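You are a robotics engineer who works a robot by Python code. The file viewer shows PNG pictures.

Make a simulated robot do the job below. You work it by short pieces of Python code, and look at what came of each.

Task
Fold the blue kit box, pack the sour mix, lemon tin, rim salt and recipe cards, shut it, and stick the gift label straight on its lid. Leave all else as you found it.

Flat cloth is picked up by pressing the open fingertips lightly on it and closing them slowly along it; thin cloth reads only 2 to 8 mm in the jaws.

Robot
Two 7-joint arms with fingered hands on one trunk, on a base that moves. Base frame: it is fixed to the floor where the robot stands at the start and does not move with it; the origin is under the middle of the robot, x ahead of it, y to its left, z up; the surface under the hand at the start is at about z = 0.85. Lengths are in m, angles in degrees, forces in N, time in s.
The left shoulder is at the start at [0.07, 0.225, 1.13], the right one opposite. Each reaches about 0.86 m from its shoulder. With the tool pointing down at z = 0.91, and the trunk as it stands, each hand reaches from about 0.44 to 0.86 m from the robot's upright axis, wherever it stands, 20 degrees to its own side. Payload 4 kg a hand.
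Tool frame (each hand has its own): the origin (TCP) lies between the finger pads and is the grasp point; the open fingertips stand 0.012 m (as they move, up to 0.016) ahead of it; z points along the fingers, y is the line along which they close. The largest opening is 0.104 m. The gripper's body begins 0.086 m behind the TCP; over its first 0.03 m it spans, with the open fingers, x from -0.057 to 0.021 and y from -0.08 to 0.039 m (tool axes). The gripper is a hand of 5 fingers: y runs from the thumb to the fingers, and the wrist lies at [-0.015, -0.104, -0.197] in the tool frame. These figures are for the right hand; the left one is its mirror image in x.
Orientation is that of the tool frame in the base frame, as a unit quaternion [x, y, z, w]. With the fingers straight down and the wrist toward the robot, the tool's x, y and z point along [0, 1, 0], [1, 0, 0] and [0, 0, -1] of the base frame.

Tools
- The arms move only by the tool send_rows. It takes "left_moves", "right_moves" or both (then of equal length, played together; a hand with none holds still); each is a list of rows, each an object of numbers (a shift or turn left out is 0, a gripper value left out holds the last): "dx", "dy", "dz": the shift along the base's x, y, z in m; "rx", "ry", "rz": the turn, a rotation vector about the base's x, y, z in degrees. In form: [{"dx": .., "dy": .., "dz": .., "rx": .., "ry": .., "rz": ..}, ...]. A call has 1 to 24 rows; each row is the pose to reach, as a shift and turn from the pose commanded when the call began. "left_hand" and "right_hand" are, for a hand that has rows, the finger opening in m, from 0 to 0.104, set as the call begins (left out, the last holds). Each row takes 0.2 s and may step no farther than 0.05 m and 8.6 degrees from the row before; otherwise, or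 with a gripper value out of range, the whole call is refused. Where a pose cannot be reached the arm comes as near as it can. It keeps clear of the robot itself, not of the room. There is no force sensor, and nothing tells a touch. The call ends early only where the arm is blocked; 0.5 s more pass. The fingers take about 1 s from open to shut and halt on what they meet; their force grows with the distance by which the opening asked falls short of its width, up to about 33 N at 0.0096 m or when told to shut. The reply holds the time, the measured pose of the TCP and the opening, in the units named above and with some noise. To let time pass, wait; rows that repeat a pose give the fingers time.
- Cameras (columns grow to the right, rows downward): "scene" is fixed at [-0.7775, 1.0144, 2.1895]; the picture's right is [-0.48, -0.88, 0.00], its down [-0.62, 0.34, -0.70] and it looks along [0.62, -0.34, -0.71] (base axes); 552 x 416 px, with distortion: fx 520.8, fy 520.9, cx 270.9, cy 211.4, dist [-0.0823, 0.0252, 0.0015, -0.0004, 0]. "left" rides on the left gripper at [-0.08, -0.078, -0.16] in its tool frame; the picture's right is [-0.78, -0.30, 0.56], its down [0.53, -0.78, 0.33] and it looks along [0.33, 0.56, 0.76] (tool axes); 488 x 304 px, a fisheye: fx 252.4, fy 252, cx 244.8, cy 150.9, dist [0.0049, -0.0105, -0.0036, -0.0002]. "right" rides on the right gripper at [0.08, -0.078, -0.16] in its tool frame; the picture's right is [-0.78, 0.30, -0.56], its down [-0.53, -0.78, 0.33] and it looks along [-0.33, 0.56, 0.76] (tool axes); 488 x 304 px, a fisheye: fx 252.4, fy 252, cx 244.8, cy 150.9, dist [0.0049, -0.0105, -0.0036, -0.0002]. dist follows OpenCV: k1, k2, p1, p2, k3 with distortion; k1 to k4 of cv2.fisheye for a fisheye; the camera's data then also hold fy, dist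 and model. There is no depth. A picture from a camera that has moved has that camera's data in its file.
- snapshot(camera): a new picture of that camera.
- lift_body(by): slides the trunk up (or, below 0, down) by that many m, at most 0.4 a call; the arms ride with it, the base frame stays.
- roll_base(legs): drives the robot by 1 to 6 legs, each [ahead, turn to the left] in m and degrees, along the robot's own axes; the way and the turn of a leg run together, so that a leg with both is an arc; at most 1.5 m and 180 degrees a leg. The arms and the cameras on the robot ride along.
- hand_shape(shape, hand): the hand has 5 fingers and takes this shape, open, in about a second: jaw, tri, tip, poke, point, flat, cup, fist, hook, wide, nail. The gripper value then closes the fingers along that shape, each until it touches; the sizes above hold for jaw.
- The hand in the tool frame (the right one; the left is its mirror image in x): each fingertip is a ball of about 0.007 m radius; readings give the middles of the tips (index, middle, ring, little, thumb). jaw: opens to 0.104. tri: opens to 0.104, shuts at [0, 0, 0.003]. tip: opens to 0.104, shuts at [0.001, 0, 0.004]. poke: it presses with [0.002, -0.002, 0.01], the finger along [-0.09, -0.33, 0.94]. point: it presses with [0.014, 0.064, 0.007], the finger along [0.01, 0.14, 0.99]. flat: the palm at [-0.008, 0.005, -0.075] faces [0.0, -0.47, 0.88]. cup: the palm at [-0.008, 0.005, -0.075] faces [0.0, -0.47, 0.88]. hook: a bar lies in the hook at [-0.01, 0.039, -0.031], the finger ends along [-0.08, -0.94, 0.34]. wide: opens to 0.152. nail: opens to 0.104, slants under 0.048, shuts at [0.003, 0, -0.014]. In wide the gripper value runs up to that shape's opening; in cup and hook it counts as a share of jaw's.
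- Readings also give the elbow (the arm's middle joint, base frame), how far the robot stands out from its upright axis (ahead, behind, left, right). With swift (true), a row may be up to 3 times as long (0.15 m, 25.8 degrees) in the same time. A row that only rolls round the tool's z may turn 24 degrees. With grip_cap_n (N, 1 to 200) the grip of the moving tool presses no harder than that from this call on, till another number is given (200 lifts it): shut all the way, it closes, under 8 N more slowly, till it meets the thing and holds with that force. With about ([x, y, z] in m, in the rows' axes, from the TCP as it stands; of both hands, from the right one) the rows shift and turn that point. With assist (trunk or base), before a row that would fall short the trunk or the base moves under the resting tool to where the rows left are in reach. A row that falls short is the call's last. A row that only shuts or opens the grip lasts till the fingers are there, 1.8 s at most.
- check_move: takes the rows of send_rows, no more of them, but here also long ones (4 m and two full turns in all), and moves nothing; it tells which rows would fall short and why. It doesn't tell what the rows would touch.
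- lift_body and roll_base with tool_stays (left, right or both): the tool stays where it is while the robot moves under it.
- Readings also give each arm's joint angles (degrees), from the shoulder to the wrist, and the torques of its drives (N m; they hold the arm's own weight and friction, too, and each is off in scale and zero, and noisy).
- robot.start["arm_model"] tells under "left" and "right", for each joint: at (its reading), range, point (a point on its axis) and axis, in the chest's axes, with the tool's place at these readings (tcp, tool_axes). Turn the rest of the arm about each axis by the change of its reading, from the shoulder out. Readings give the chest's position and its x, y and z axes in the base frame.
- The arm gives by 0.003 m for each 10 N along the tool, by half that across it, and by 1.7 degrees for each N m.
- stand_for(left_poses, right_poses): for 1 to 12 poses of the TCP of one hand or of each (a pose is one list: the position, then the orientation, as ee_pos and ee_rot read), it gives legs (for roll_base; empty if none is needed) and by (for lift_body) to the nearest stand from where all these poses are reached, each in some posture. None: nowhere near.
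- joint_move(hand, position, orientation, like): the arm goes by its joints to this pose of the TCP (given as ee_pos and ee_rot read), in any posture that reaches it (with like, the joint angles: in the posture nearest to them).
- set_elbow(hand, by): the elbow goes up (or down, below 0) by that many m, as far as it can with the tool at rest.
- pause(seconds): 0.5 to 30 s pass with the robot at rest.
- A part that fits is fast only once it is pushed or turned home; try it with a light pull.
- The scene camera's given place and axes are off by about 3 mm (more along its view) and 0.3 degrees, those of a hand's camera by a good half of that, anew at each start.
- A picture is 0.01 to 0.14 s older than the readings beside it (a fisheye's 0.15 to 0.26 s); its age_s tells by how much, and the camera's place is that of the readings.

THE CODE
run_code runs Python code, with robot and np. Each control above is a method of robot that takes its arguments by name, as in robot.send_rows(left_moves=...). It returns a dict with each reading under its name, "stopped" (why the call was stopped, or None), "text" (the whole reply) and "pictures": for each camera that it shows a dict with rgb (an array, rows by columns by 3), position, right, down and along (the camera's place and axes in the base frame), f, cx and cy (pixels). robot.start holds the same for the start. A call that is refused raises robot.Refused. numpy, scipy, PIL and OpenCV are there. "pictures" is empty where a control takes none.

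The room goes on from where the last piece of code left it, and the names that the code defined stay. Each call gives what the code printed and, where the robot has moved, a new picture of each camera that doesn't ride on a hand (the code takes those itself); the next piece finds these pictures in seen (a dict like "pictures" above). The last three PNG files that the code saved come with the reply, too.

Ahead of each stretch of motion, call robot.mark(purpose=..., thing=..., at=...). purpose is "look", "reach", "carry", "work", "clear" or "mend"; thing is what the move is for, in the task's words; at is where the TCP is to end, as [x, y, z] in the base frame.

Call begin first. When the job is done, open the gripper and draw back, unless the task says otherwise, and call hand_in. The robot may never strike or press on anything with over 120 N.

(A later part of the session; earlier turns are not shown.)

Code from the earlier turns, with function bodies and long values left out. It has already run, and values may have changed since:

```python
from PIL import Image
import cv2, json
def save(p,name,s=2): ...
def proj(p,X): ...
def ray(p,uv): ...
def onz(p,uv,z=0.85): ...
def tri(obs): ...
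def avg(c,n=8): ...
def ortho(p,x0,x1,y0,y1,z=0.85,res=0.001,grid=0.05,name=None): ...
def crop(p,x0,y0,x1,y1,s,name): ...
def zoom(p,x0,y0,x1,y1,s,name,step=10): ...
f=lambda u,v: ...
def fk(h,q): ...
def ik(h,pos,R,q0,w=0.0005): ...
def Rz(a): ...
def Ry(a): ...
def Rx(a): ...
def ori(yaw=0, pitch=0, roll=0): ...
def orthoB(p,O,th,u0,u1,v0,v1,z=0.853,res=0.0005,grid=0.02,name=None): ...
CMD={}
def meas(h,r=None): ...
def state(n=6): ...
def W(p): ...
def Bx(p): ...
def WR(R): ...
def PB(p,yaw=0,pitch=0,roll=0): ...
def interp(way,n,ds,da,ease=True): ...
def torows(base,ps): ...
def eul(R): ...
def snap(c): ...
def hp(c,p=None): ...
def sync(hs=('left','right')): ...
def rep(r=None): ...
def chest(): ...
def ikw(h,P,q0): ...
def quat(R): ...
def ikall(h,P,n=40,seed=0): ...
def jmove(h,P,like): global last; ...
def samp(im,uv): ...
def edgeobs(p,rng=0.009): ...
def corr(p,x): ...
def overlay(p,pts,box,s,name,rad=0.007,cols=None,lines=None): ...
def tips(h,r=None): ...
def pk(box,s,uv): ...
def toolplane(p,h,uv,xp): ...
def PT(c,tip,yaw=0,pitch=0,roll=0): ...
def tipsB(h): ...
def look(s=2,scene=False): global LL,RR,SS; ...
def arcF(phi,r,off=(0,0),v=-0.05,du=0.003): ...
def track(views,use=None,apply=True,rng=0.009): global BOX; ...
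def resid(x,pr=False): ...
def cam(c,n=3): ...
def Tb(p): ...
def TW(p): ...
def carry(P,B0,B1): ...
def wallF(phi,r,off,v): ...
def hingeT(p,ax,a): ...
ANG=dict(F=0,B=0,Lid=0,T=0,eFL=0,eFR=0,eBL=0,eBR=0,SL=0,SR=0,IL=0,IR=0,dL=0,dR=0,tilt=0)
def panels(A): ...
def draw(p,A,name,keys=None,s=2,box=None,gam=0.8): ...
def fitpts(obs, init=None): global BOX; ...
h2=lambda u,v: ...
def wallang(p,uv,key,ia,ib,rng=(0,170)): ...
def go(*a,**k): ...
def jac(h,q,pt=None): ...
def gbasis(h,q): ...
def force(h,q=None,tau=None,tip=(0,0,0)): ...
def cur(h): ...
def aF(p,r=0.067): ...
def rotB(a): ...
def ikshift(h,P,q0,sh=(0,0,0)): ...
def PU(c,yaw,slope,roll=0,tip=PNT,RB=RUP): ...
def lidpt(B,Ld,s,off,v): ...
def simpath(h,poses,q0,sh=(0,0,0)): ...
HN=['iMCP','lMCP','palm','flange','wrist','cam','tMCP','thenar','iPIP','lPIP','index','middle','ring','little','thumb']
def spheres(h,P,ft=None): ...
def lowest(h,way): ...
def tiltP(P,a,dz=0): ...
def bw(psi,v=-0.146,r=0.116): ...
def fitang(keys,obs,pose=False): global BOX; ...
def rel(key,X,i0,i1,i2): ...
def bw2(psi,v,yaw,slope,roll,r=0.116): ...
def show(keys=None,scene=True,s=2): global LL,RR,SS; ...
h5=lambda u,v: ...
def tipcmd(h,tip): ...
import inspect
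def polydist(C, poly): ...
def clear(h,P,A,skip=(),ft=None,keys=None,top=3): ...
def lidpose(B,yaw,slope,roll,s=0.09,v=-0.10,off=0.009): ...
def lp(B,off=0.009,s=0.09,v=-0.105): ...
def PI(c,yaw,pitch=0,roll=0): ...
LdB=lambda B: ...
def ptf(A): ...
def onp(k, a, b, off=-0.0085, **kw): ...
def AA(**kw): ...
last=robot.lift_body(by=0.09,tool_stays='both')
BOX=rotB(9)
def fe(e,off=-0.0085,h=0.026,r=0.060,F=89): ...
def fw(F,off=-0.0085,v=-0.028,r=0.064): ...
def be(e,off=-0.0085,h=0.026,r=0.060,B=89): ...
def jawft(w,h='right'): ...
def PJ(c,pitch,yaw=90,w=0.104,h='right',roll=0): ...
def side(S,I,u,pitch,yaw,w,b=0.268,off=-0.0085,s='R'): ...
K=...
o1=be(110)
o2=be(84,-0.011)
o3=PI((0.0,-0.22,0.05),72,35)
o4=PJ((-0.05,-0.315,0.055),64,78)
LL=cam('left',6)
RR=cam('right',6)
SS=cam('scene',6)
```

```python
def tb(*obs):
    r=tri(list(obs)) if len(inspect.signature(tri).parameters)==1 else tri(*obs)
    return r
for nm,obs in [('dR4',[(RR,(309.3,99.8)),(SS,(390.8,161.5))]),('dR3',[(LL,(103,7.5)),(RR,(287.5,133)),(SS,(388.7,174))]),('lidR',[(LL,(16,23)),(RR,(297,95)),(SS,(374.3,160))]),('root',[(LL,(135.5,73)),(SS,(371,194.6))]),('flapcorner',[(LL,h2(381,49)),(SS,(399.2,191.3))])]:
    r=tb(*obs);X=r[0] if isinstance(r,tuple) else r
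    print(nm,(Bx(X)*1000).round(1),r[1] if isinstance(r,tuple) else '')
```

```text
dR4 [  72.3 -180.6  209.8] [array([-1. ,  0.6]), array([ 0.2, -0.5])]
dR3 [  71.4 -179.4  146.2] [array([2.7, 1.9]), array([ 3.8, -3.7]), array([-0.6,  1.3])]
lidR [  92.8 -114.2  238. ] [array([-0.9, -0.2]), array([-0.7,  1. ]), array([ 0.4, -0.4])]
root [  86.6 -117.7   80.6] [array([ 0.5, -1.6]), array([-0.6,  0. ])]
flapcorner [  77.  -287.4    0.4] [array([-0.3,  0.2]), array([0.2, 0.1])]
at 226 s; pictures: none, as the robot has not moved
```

```python
ANG.update(dR=15,Lid=3)
d1=PI((0.0,-0.22,0.12),62,52);d2=PI((0.052,-0.169,0.155),55,45);d3=PI((0.092,-0.169,0.155),55,45)
for P in (d1,d2,d3): print(clear('right',P,ANG,('index',),top=2))
simpath('right',[d1,d2,d3],last['right_joint angles'])
robot.mark(purpose='work',thing='right dust flap of the blue kit box (out of the way)',at=[float(x) for x in d3[0]])
go(right=[d1,d2,d3],ds=0.04,quiet=True)
robot.mark(purpose='reach',thing='right side flap of the blue kit box',at=[float(x) for x in o4[0]])
go(right=[d2,d1,o4],ds=0.048)
LL=cam('left',6);RR=cam('right',6);SS=cam('scene',6)
zoom(LL,0,0,250,120,4,'L.png');zoom(RR,230,60,350,170,8,'R.png');zoom(SS,340,125,410,215,10,'S.png')
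```

```text
[(62, 'tMCP', 'IR'), (81, 'thenar', 'IR')]
[(26, 'iPIP', 'dR'), (40, 'thumb', 'dR')]
[(12, 'iPIP', 'dR'), (12, 'thumb', 'dR')]
[  -6. -261.   69.] [ 22.  59. -82.  88.  39.  48.   5.] 0.0 0.0 elb [-215. -618.  350.]
[  38. -214.  109.] [ 19.  58. -68. 102.  55.  22. -10.] 0.0 0.0 elb [-219. -616.  344.]
[  78. -214.  109.] [ 27.  56. -73.  95.  51.  23.  -1.] 0.0 0.0 elb [-194. -604.  346.]
left box [11.8 43.2 12.9] ypr [-80.3   0.1   6.6] err [ 0.7 -0.4 10.9] 1.1deg w 0.0703 nail q [ 39  37 -69  82  84 -46 -66] elb [-266.  294.  311.]
right box [ -65.8 -341.3    5.6] ypr [77.8 64.1  0. ] err [1.1 0.3 1.9] 0.3deg w 0.096 point q [ 20  44 -88  44  23  93  20] elb [-210. -561.  283.]
at 231 s; pictures: scene, L.png, R.png, S.png
```

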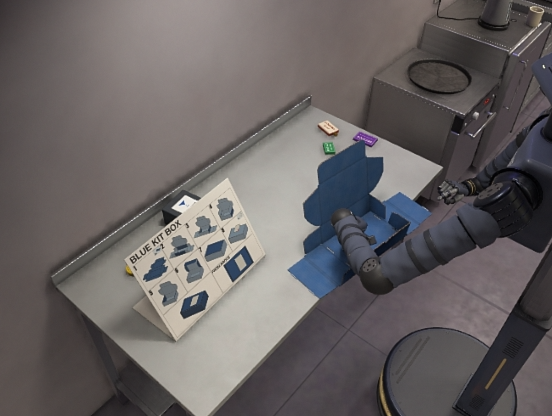

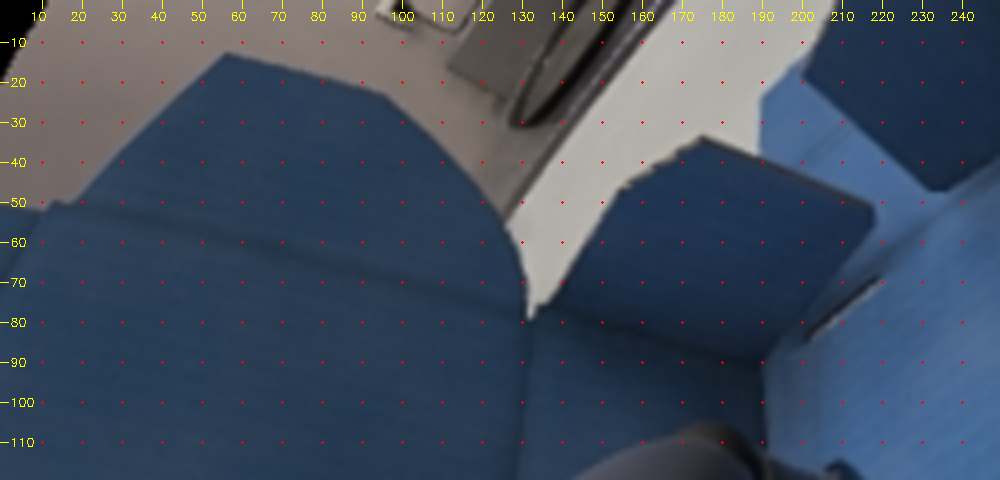

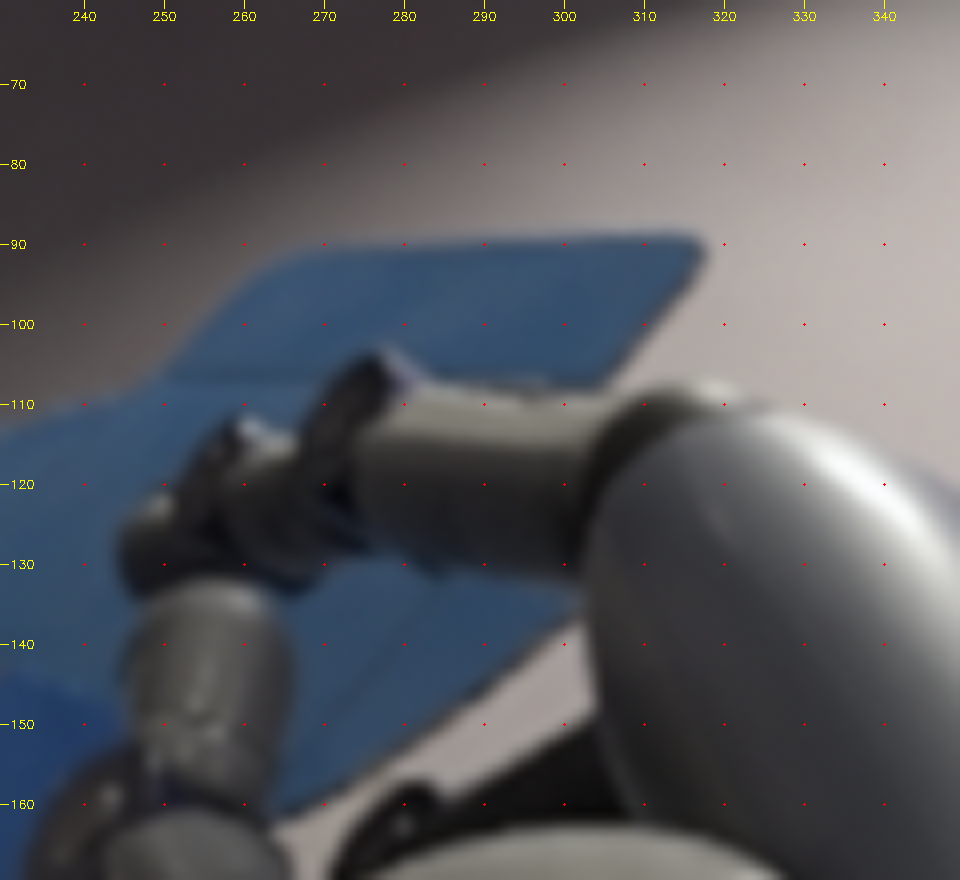

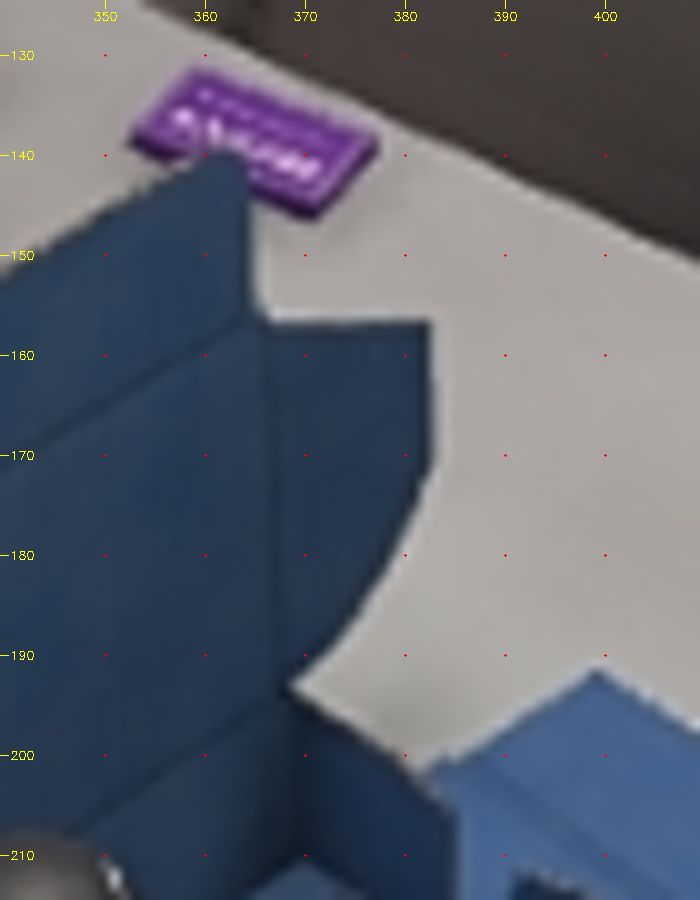

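```python
fitang(['B','Lid','dR','eBR'],[(LL,(56,12.5),'dR',4),(LL,(95.5,23),'dR',3),(LL,(13,50),'Lid',3),(LL,(175,33.5),'eBR',3),(LL,(135,75.5),'eBR',5),(SS,(382.6,156.5),'dR',4)])
print((panels(ANG)['dR']*1000).round())
robot.mark(purpose='reach',thing='right side flap of the blue kit box',at=[float(x) for x in side(*K[0])[0]])
last=robot.hand_shape(shape='jaw',hand='right')
last=robot.lift_body(by=-0.08,tool_stays='left');print(last['stopped']);sync(['right'])
rep();print(force('left'),tipsB('right'))
show(scene=False)
```

```text
{'B': 77.6, 'Lid': 0.4, 'dR': 12.5, 'eBR': 94.1} [] res [-0.7 -0.1  0.6  0.2 -1.5 -0.1  0.   0.   0.6  0.4  0.   0. ]
[[  98. -114.   79.]
 [  95. -136.   87.]
 [  94. -156.  104.]
 [  97. -181.  147.]
 [ 110. -181.  205.]
 [ 129. -116.  224.]]
None
left box [10.5 43.2 13.2] ypr [-80.3   0.1   6.7] err [-0.6 -0.3 11.2] 1.2deg w 0.0706 nail q [ 45  43 -69  94  83 -52 -55] elb [-265.  320.  263.]
right box [ -65.  -339.8  -73.4] ypr [77.8 64.1  0. ] err [0. 0. 0.] 0.0deg w 0.1036 jaw q [ 20  44 -90  43  24  93  20] elb [-207. -561.  207.]
[  3.5  -5.9 -22.7] [[ -65.1 -311.4  -22.4]
 [ -48.  -313.2  -21.8]
 [ -32.9 -319.2  -19.2]
 [ -21.  -341.5  -14.2]
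 [ -70.1 -362.7 -128.2]]
at 234 s; pictures: scene, L.png, R.png
```

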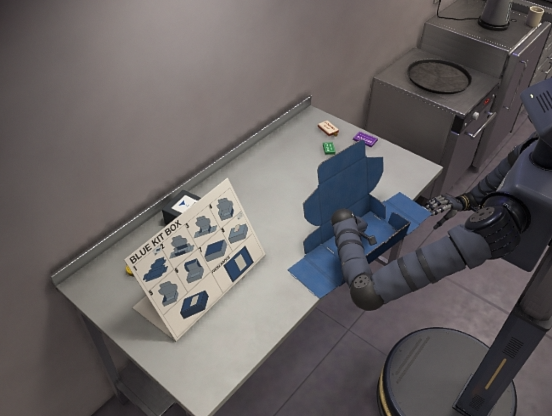

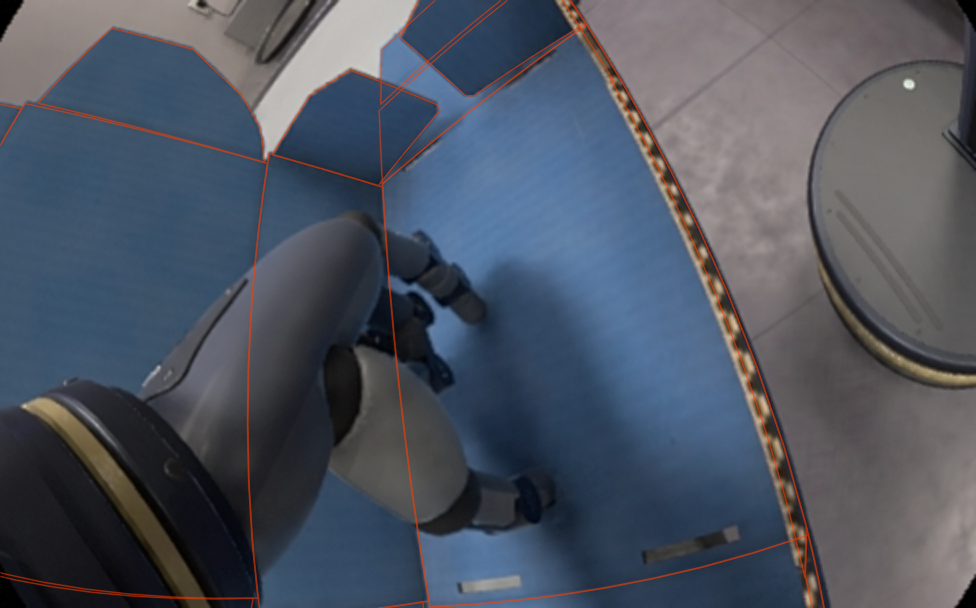

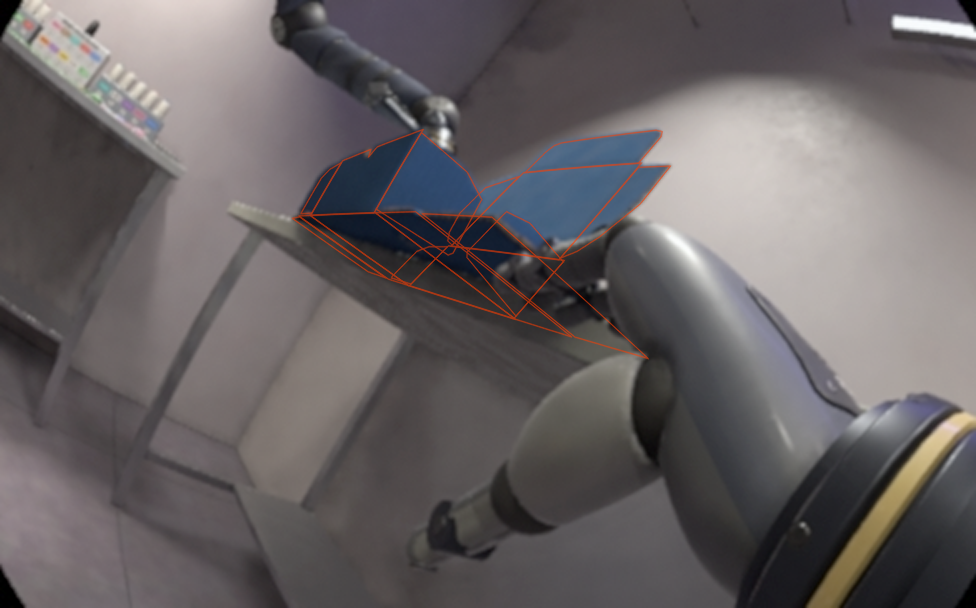

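```python
way=[side(*k) for k in K[:6]]
robot.mark(purpose='work',thing='right side wall of the blue kit box',at=[float(x) for x in way[-1][0]])
go(right=way,ds=0.03)
print(force('left'),force('right',tip=jawft(0.104)[1]),tipsB('right'))
ANG.update(SR=90,IR=15)
show()
```

```text
left box [10.3 42.3 12.1] ypr [-80.4  -0.1   6.5] err [-0.8 -1.2 10.1] 1.3deg w 0.0702 nail q [ 45  43 -69  95  83 -52 -55] elb [-261.  320.  268.]
right box [ -23.1 -151.6   93.8] ypr [89.9 60.   0.1] err [-0.1 -1.3 -1.1] 0.2deg w 0.1041 jaw q [ 42  53 -89  93  15  50  33] elb [-145. -586.  279.]
[  3.9  -6.3 -22.3] [1.7 0.8 2.2] [[ -29.5 -119.7  143.5]
 [ -12.  -118.4  143.1]
 [   4.1 -121.   145.9]
 [  20.4 -139.9  152.2]
 [ -23.4 -178.9   40.7]]
at 237 s; pictures: scene, L.png, R.png, S.png
```

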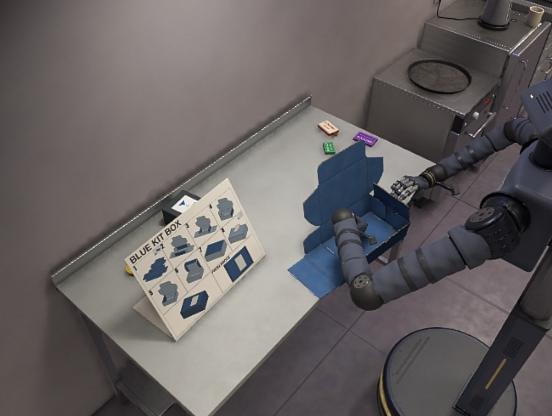

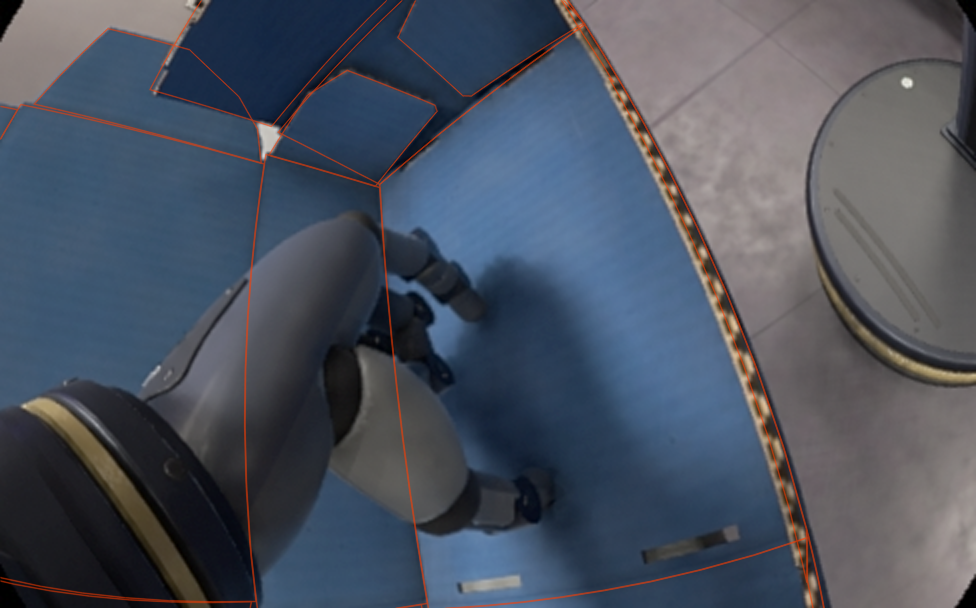

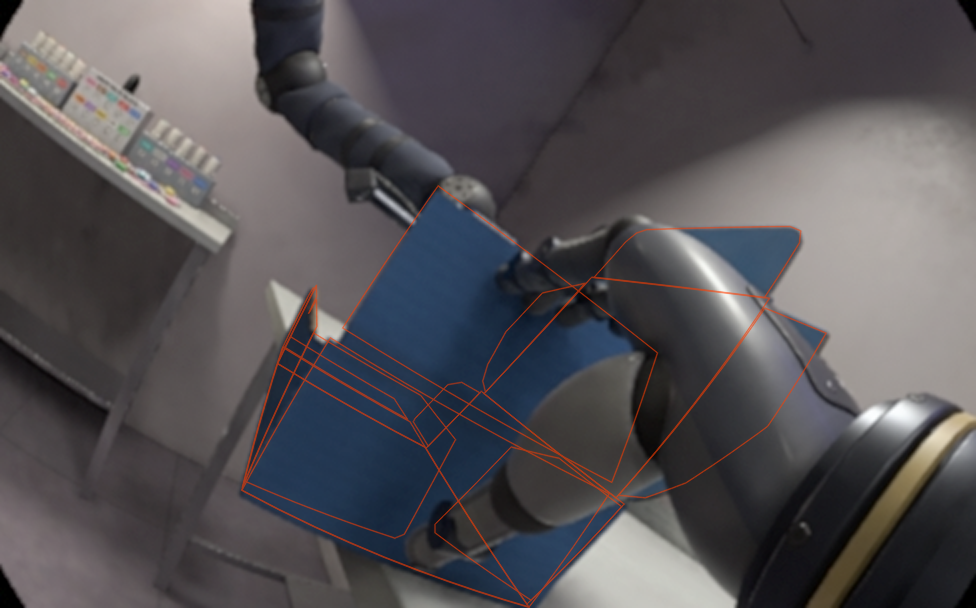

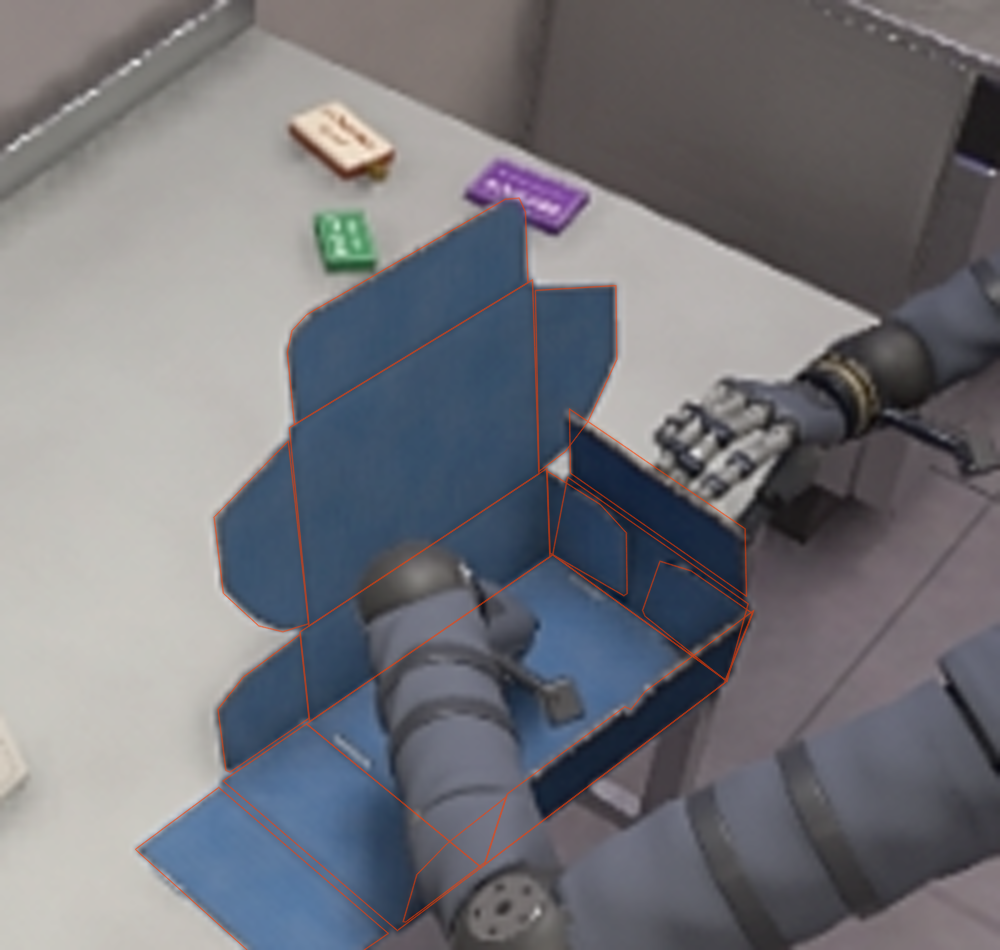

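```python
way=[side(90,30,-0.011,56,90,0.07),side(90,50,-0.01,49,90,0.07),side(90,70,-0.01,39,90,0.07),side(90,92,-0.01,27,90,0.07)]
for P in way: print((spheres('right',P,jawft(0.07))[0][-1]*1000).round())
robot.mark(purpose='work',thing='right inner wall of the blue kit box',at=[float(x) for x in way[-1][0]])
go(right=way,rw=0.07,ds=0.025,da=7)
print(force('left'),force('right',tip=jawft(0.07)[1]),tipsB('right'))
ANG.update(SR=90,IR=92)
show()
```

```text
[ -22. -150.   70.]
[ -21. -140.   66.]
[ -21. -136.   60.]
[ -21. -138.   52.]
left box [ 9.5 42.9 12.9] ypr [-80.5   0.1   6.6] err [-1.6 -0.6 10.9] 1.1deg w 0.0704 nail q [ 45  43 -69  95  83 -52 -55] elb [-265.  321.  267.]
right box [ -21.1 -101.2   73.6] ypr [89.8 27.3  0.1] err [-0.1 -0.3 -0.3] 0.4deg w 0.0695 jaw q [  74   46 -115  107    4    9   58] elb [ -65. -541.  363.]
[  4.2  -5.1 -22.9] [ 2.1  2.4 -2.2] [[ -26.7  -62.1   88.4]
 [ -10.2  -61.1   89.4]
 [   5.8  -62.7   93.1]
 [  21.8  -67.8  105.7]
 [ -21.6 -139.    50.7]]
at 239 s; pictures: scene, L.png, R.png, S.png
```

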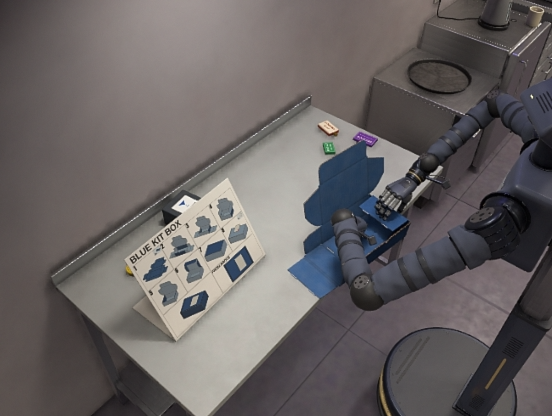

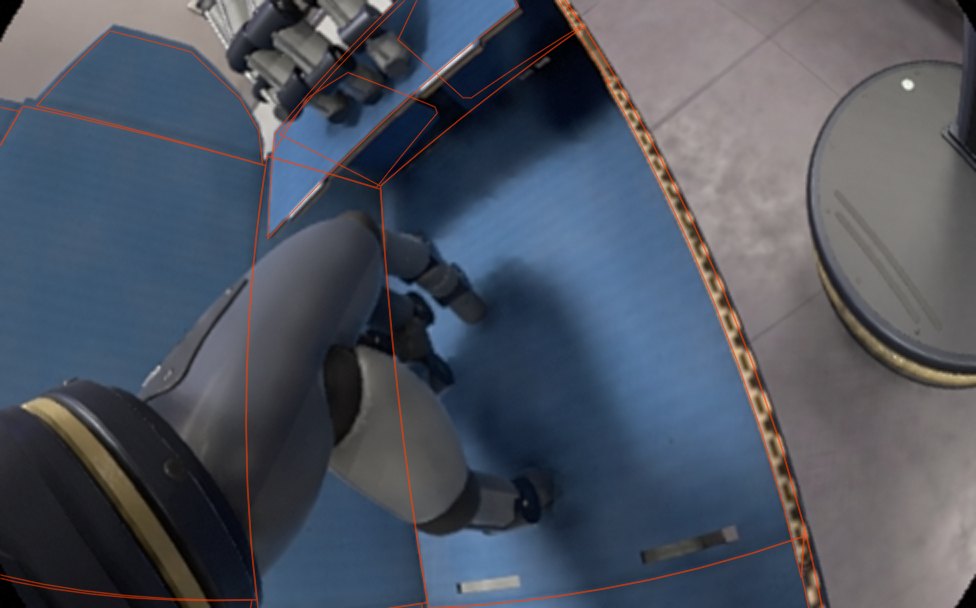

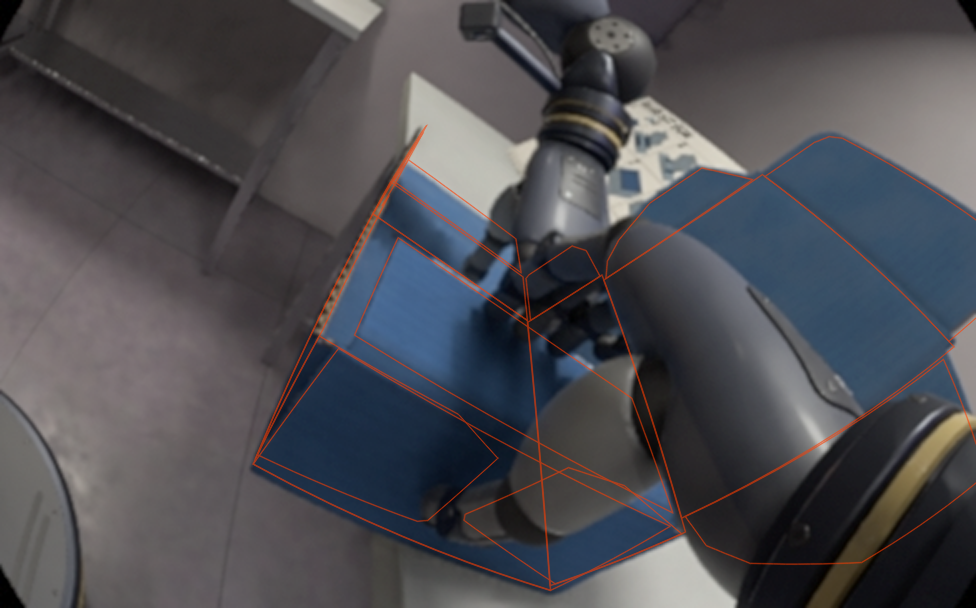

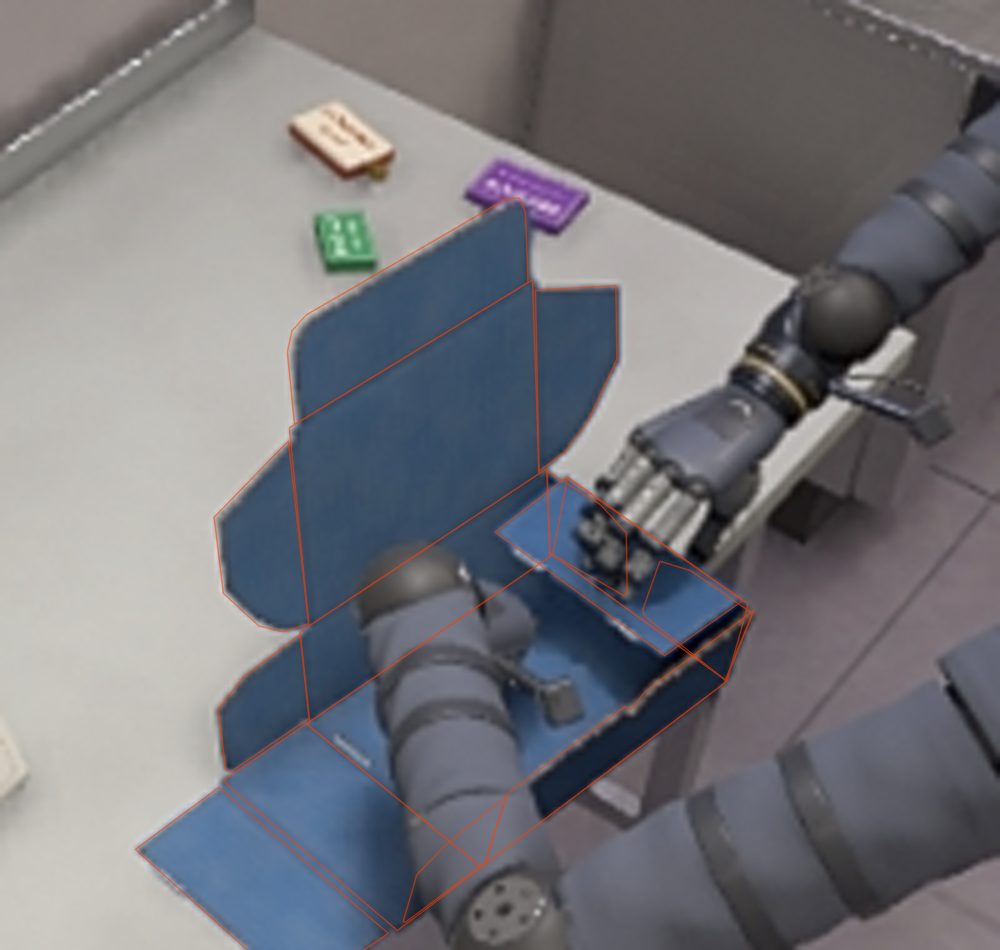

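```python
ST=[(0.07,[(103,25),(115,22)],0.268),(0.054,[(127,14),(138,8)],0.268),(0.036,[(148,4),(157,2)],0.266)]
for w,pts,b in ST:
    for I,p in pts: C=spheres('right',side(90,I,-0.01,p,90,w,b),jawft(w))[0];print(w,I,(C[-4]*1000).round(),(C[-1]*1000).round())
robot.mark(purpose='work',thing='right inner wall of the blue kit box',at=[float(x) for x in side(90,157,-0.01,2,90,0.036,0.266)[0]])
for w,pts,b in ST:
    go(right=[side(90,I,-0.01,p,90,w,b) for I,p in pts],rw=w,ds=0.02,da=6,ease=False,quiet=True)
    print(w,last['right_width'],force('right'),tipsB('right')[[1,4]])
ANG.update(SR=90,IR=157)
show()
```

```text
0.07 103 [-10. -61.  78.] [ -21. -139.   43.]
0.07 115 [-10. -63.  65.] [ -21. -143.   35.]
0.054 127 [-10. -68.  53.] [ -21. -135.   38.]
0.054 138 [-10. -74.  43.] [ -21. -142.   35.]
0.036 148 [-10. -82.  37.] [ -21. -133.   34.]
0.036 157 [-10. -89.  31.] [ -21. -140.   30.]
0.07 0.0711 [ 0.4  1.5 -4.6] [[  -8.9  -62.9   66.1]
 [ -21.  -142.5   34.5]]
0.054 0.064 [  1.7  -3.3 -25.7] [[ -10.8  -58.3   58. ]
 [ -21.8 -136.8   43.7]]
0.036 0.0646 [  2.5  -7.2 -40.1] [[ -10.2  -59.1   54.5]
 [ -20.6 -139.2   46.5]]
at 246 s; pictures: scene, L.png, R.png, S.png
```

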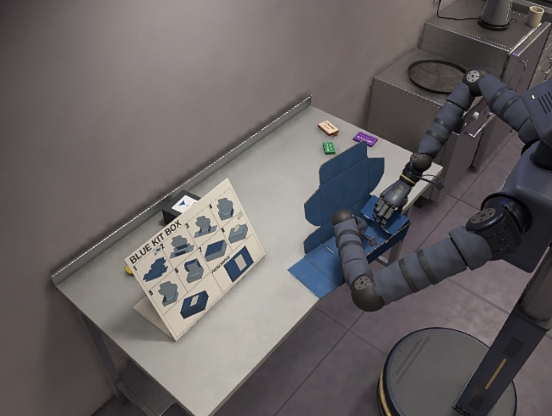

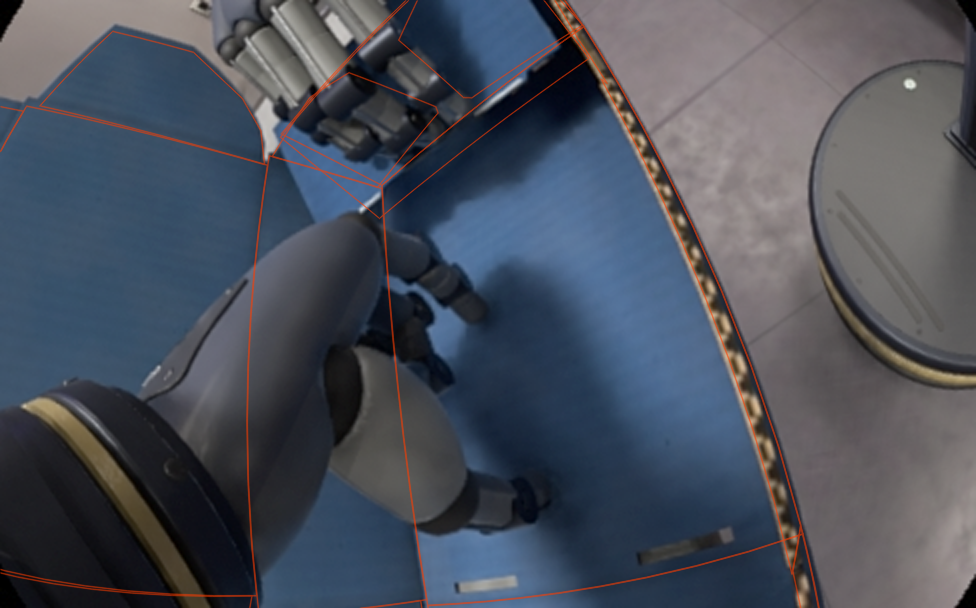

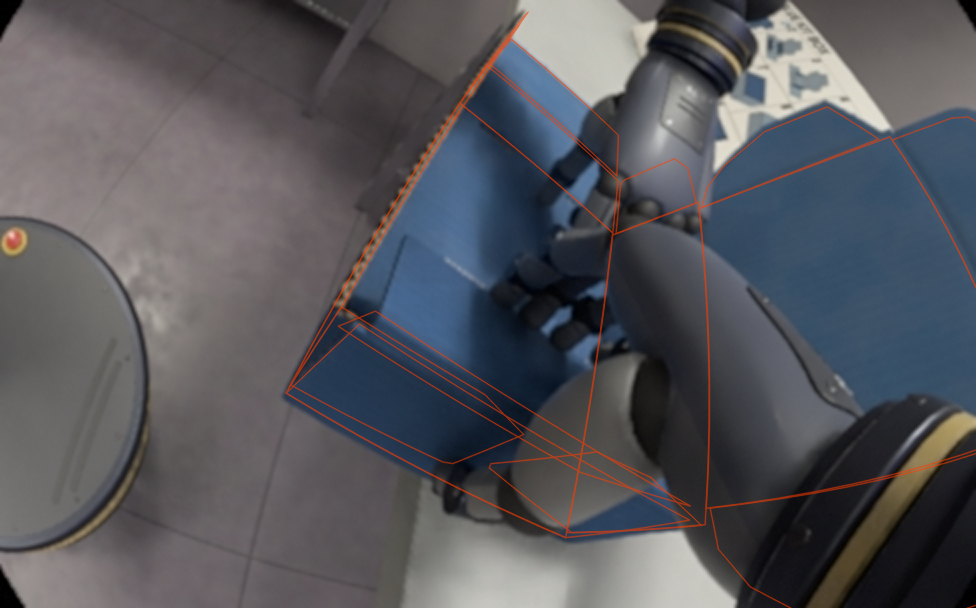

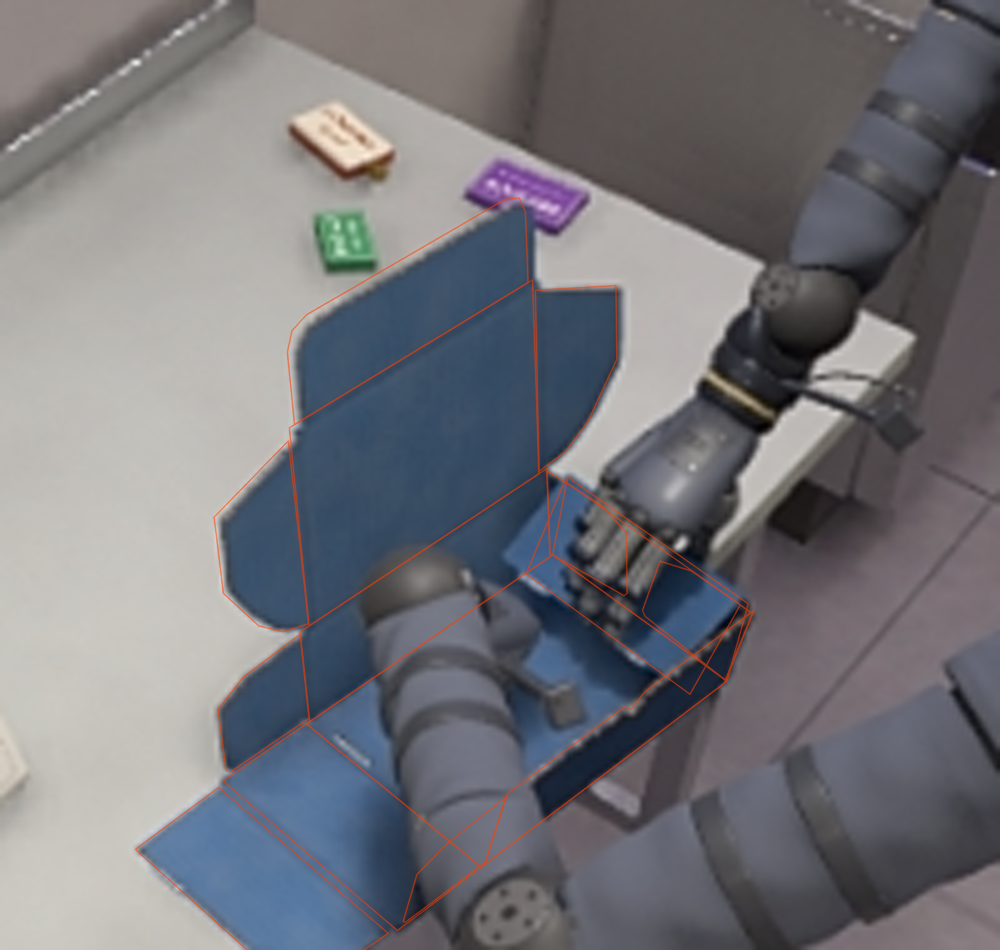

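```python
LL=cam('left',8);RR=cam('right',8);SS=cam('scene',8)
def gz(p,x0,y0,x1,y1,s,name,g=0.55):
    im=np.clip(255*(p['rgb'][y0:y1,x0:x1]/255.)**g,0,255).astype(np.uint8)
    Image.fromarray(cv2.resize(im,None,fx=s,fy=s,interpolation=cv2.INTER_CUBIC)).save(name)
gz(LL,110,0,330,140,5,'L.png');gz(RR,130,90,370,280,4,'R.png');gz(SS,345,180,420,250,12,'S.png')
```

```text
at 255 s; pictures: L.png, R.png, S.png
```

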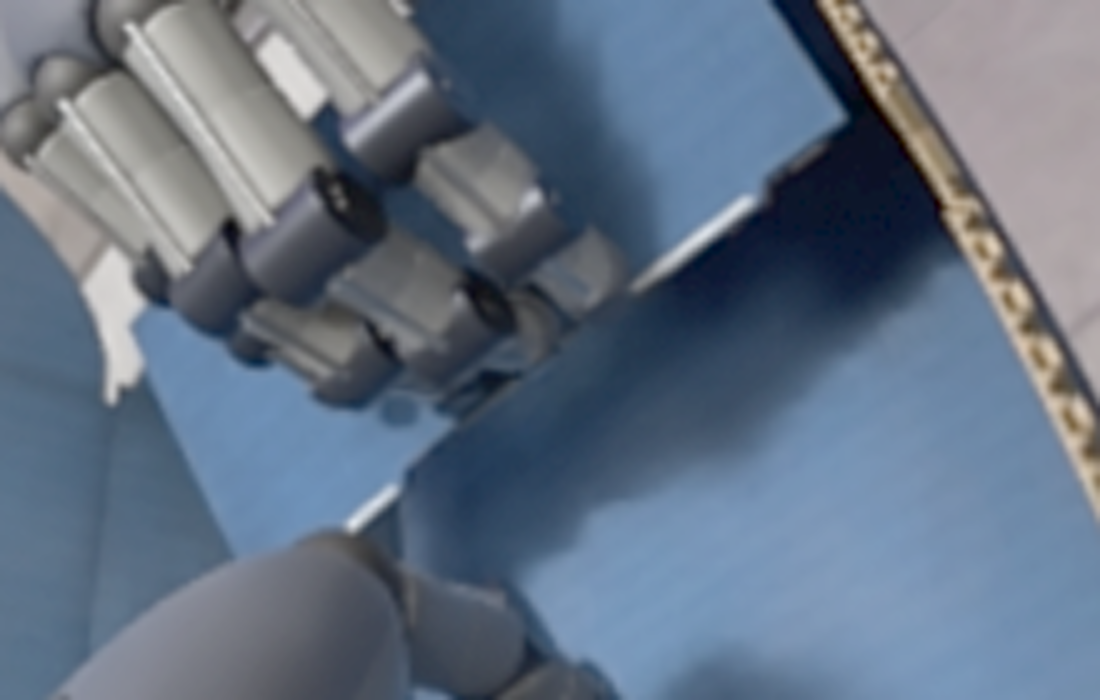

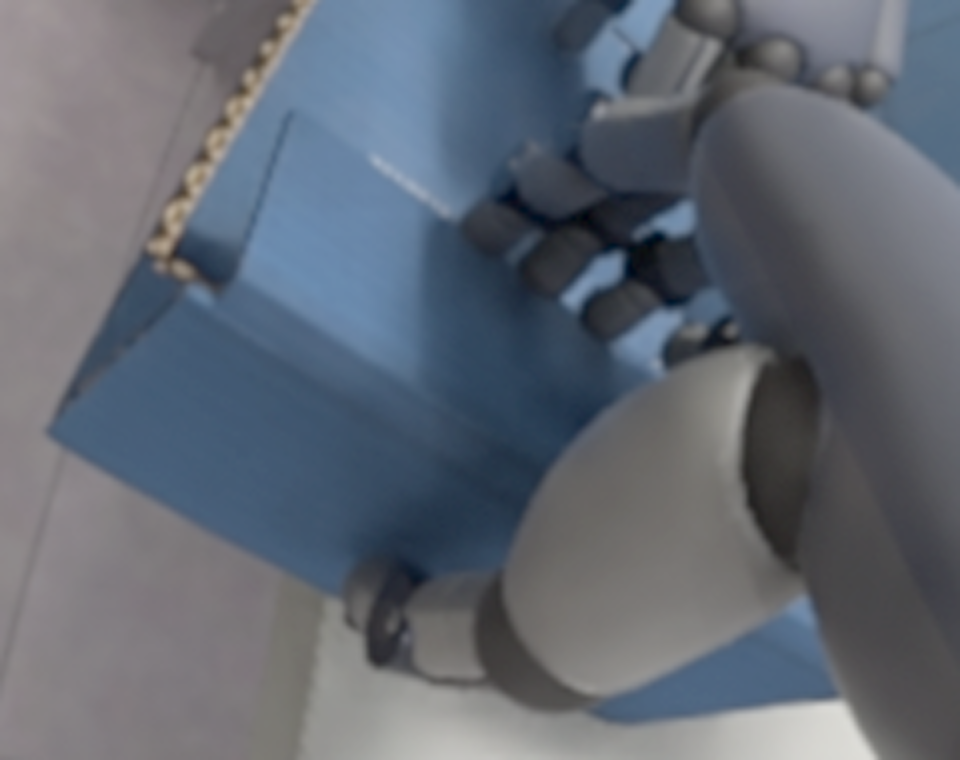

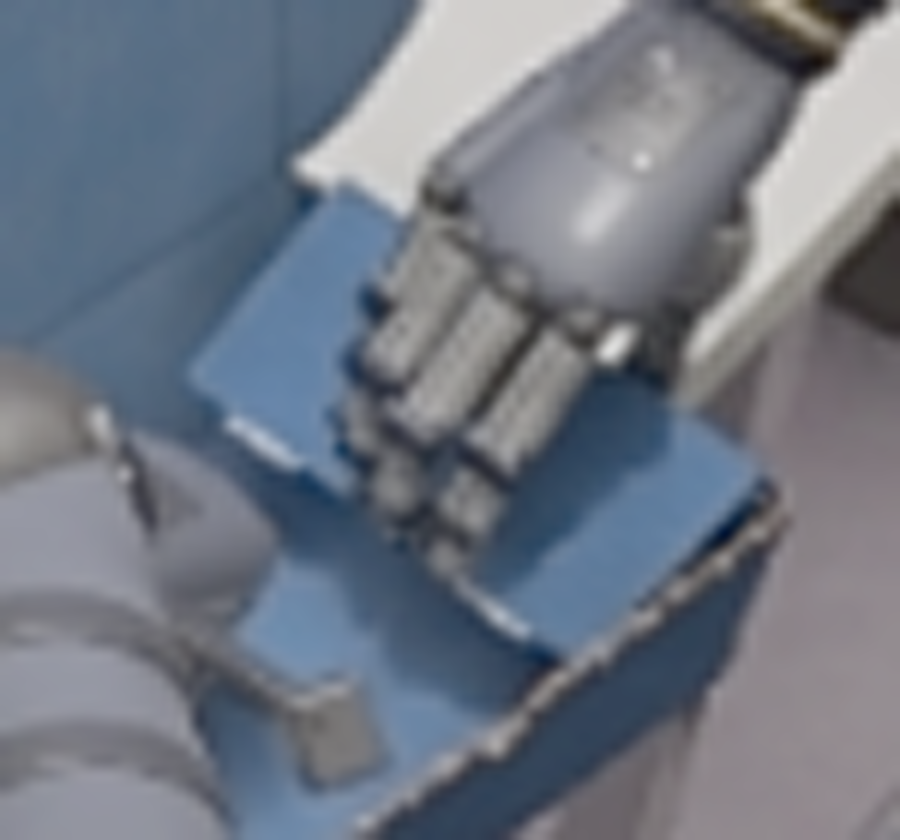

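```python
def onu(p,uv,u):
    o=Bx(p['position']);d=ray(p,uv)[0]@Rz(BOX['th']);return ((o+d*(u-o[0])/d[0])*1000).round(1)
for uv in [(142,197.5),(176.3,162),(183.8,164),(188.8,159.3),(202.5,118)]: print(uv,onu(RR,uv,-0.0812),onu(RR,uv,-0.078))
RRj=RR;LLj=LL
P=side(90,116,-0.01,12,90,0.066,0.270)
print((spheres('right',P,jawft(0.066))[0][[-4,-1]]*1000).round(),cur('right'),Bx(P[0]))
robot.mark(purpose='mend',thing='right inner wall of the blue kit box (stuck)',at=[float(x) for x in P[0]])
go(right=P,rw=0.066,ds=0.015)
print(force('right'),tipsB('right')[[1,4]])
LL=cam('left',4);RR=cam('right',4)
gz(LL,110,0,330,140,5,'L.png');gz(RR,130,90,370,300,4,'R.png')
```

```text
(142, 197.5) [ -81.2 -126.2   -0.7] [ -78.  -116.   -28.5]
(176.3, 162) [ -81.2 -121.3   70.1] [ -78.  -110.4   52. ]
(183.8, 164) [ -81.2 -133.1   92.1] [ -78.  -123.9   77.1]
(188.8, 159.3) [ -81.2 -132.7   97.7] [ -78.  -123.5   83.5]
(202.5, 118) [-81.2 -87.8  78.9] [-78.  -72.3  62.1]
[[ -10.  -62.   63.]
 [ -21. -141.   48.]] (array([-0.021 , -0.1143,  0.034 ]), array([90.,  2.,  0.])) [-0.021  -0.1015  0.0585]
left box [ 9.8 42.1 14.3] ypr [-80.6   0.3   6.5] err [-1.3 -1.4 12.3] 0.9deg w 0.0708 nail q [ 45  43 -69  95  83 -52 -55] elb [-260.  320.  268.]
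right box [ -21.5 -101.1   58. ] ypr [89.9 12.2  0.2] err [-0.5  0.4 -0.5] 0.3deg w 0.065 jaw q [  91   33 -134  108    9    0   66] elb [ -22. -477.  434.]
[ 1.  -0.3  0.9] [[ -10.3  -63.3   62.1]
 [ -21.8 -139.8   46.8]]
at 256 s; pictures: scene, L.png, R.png
```

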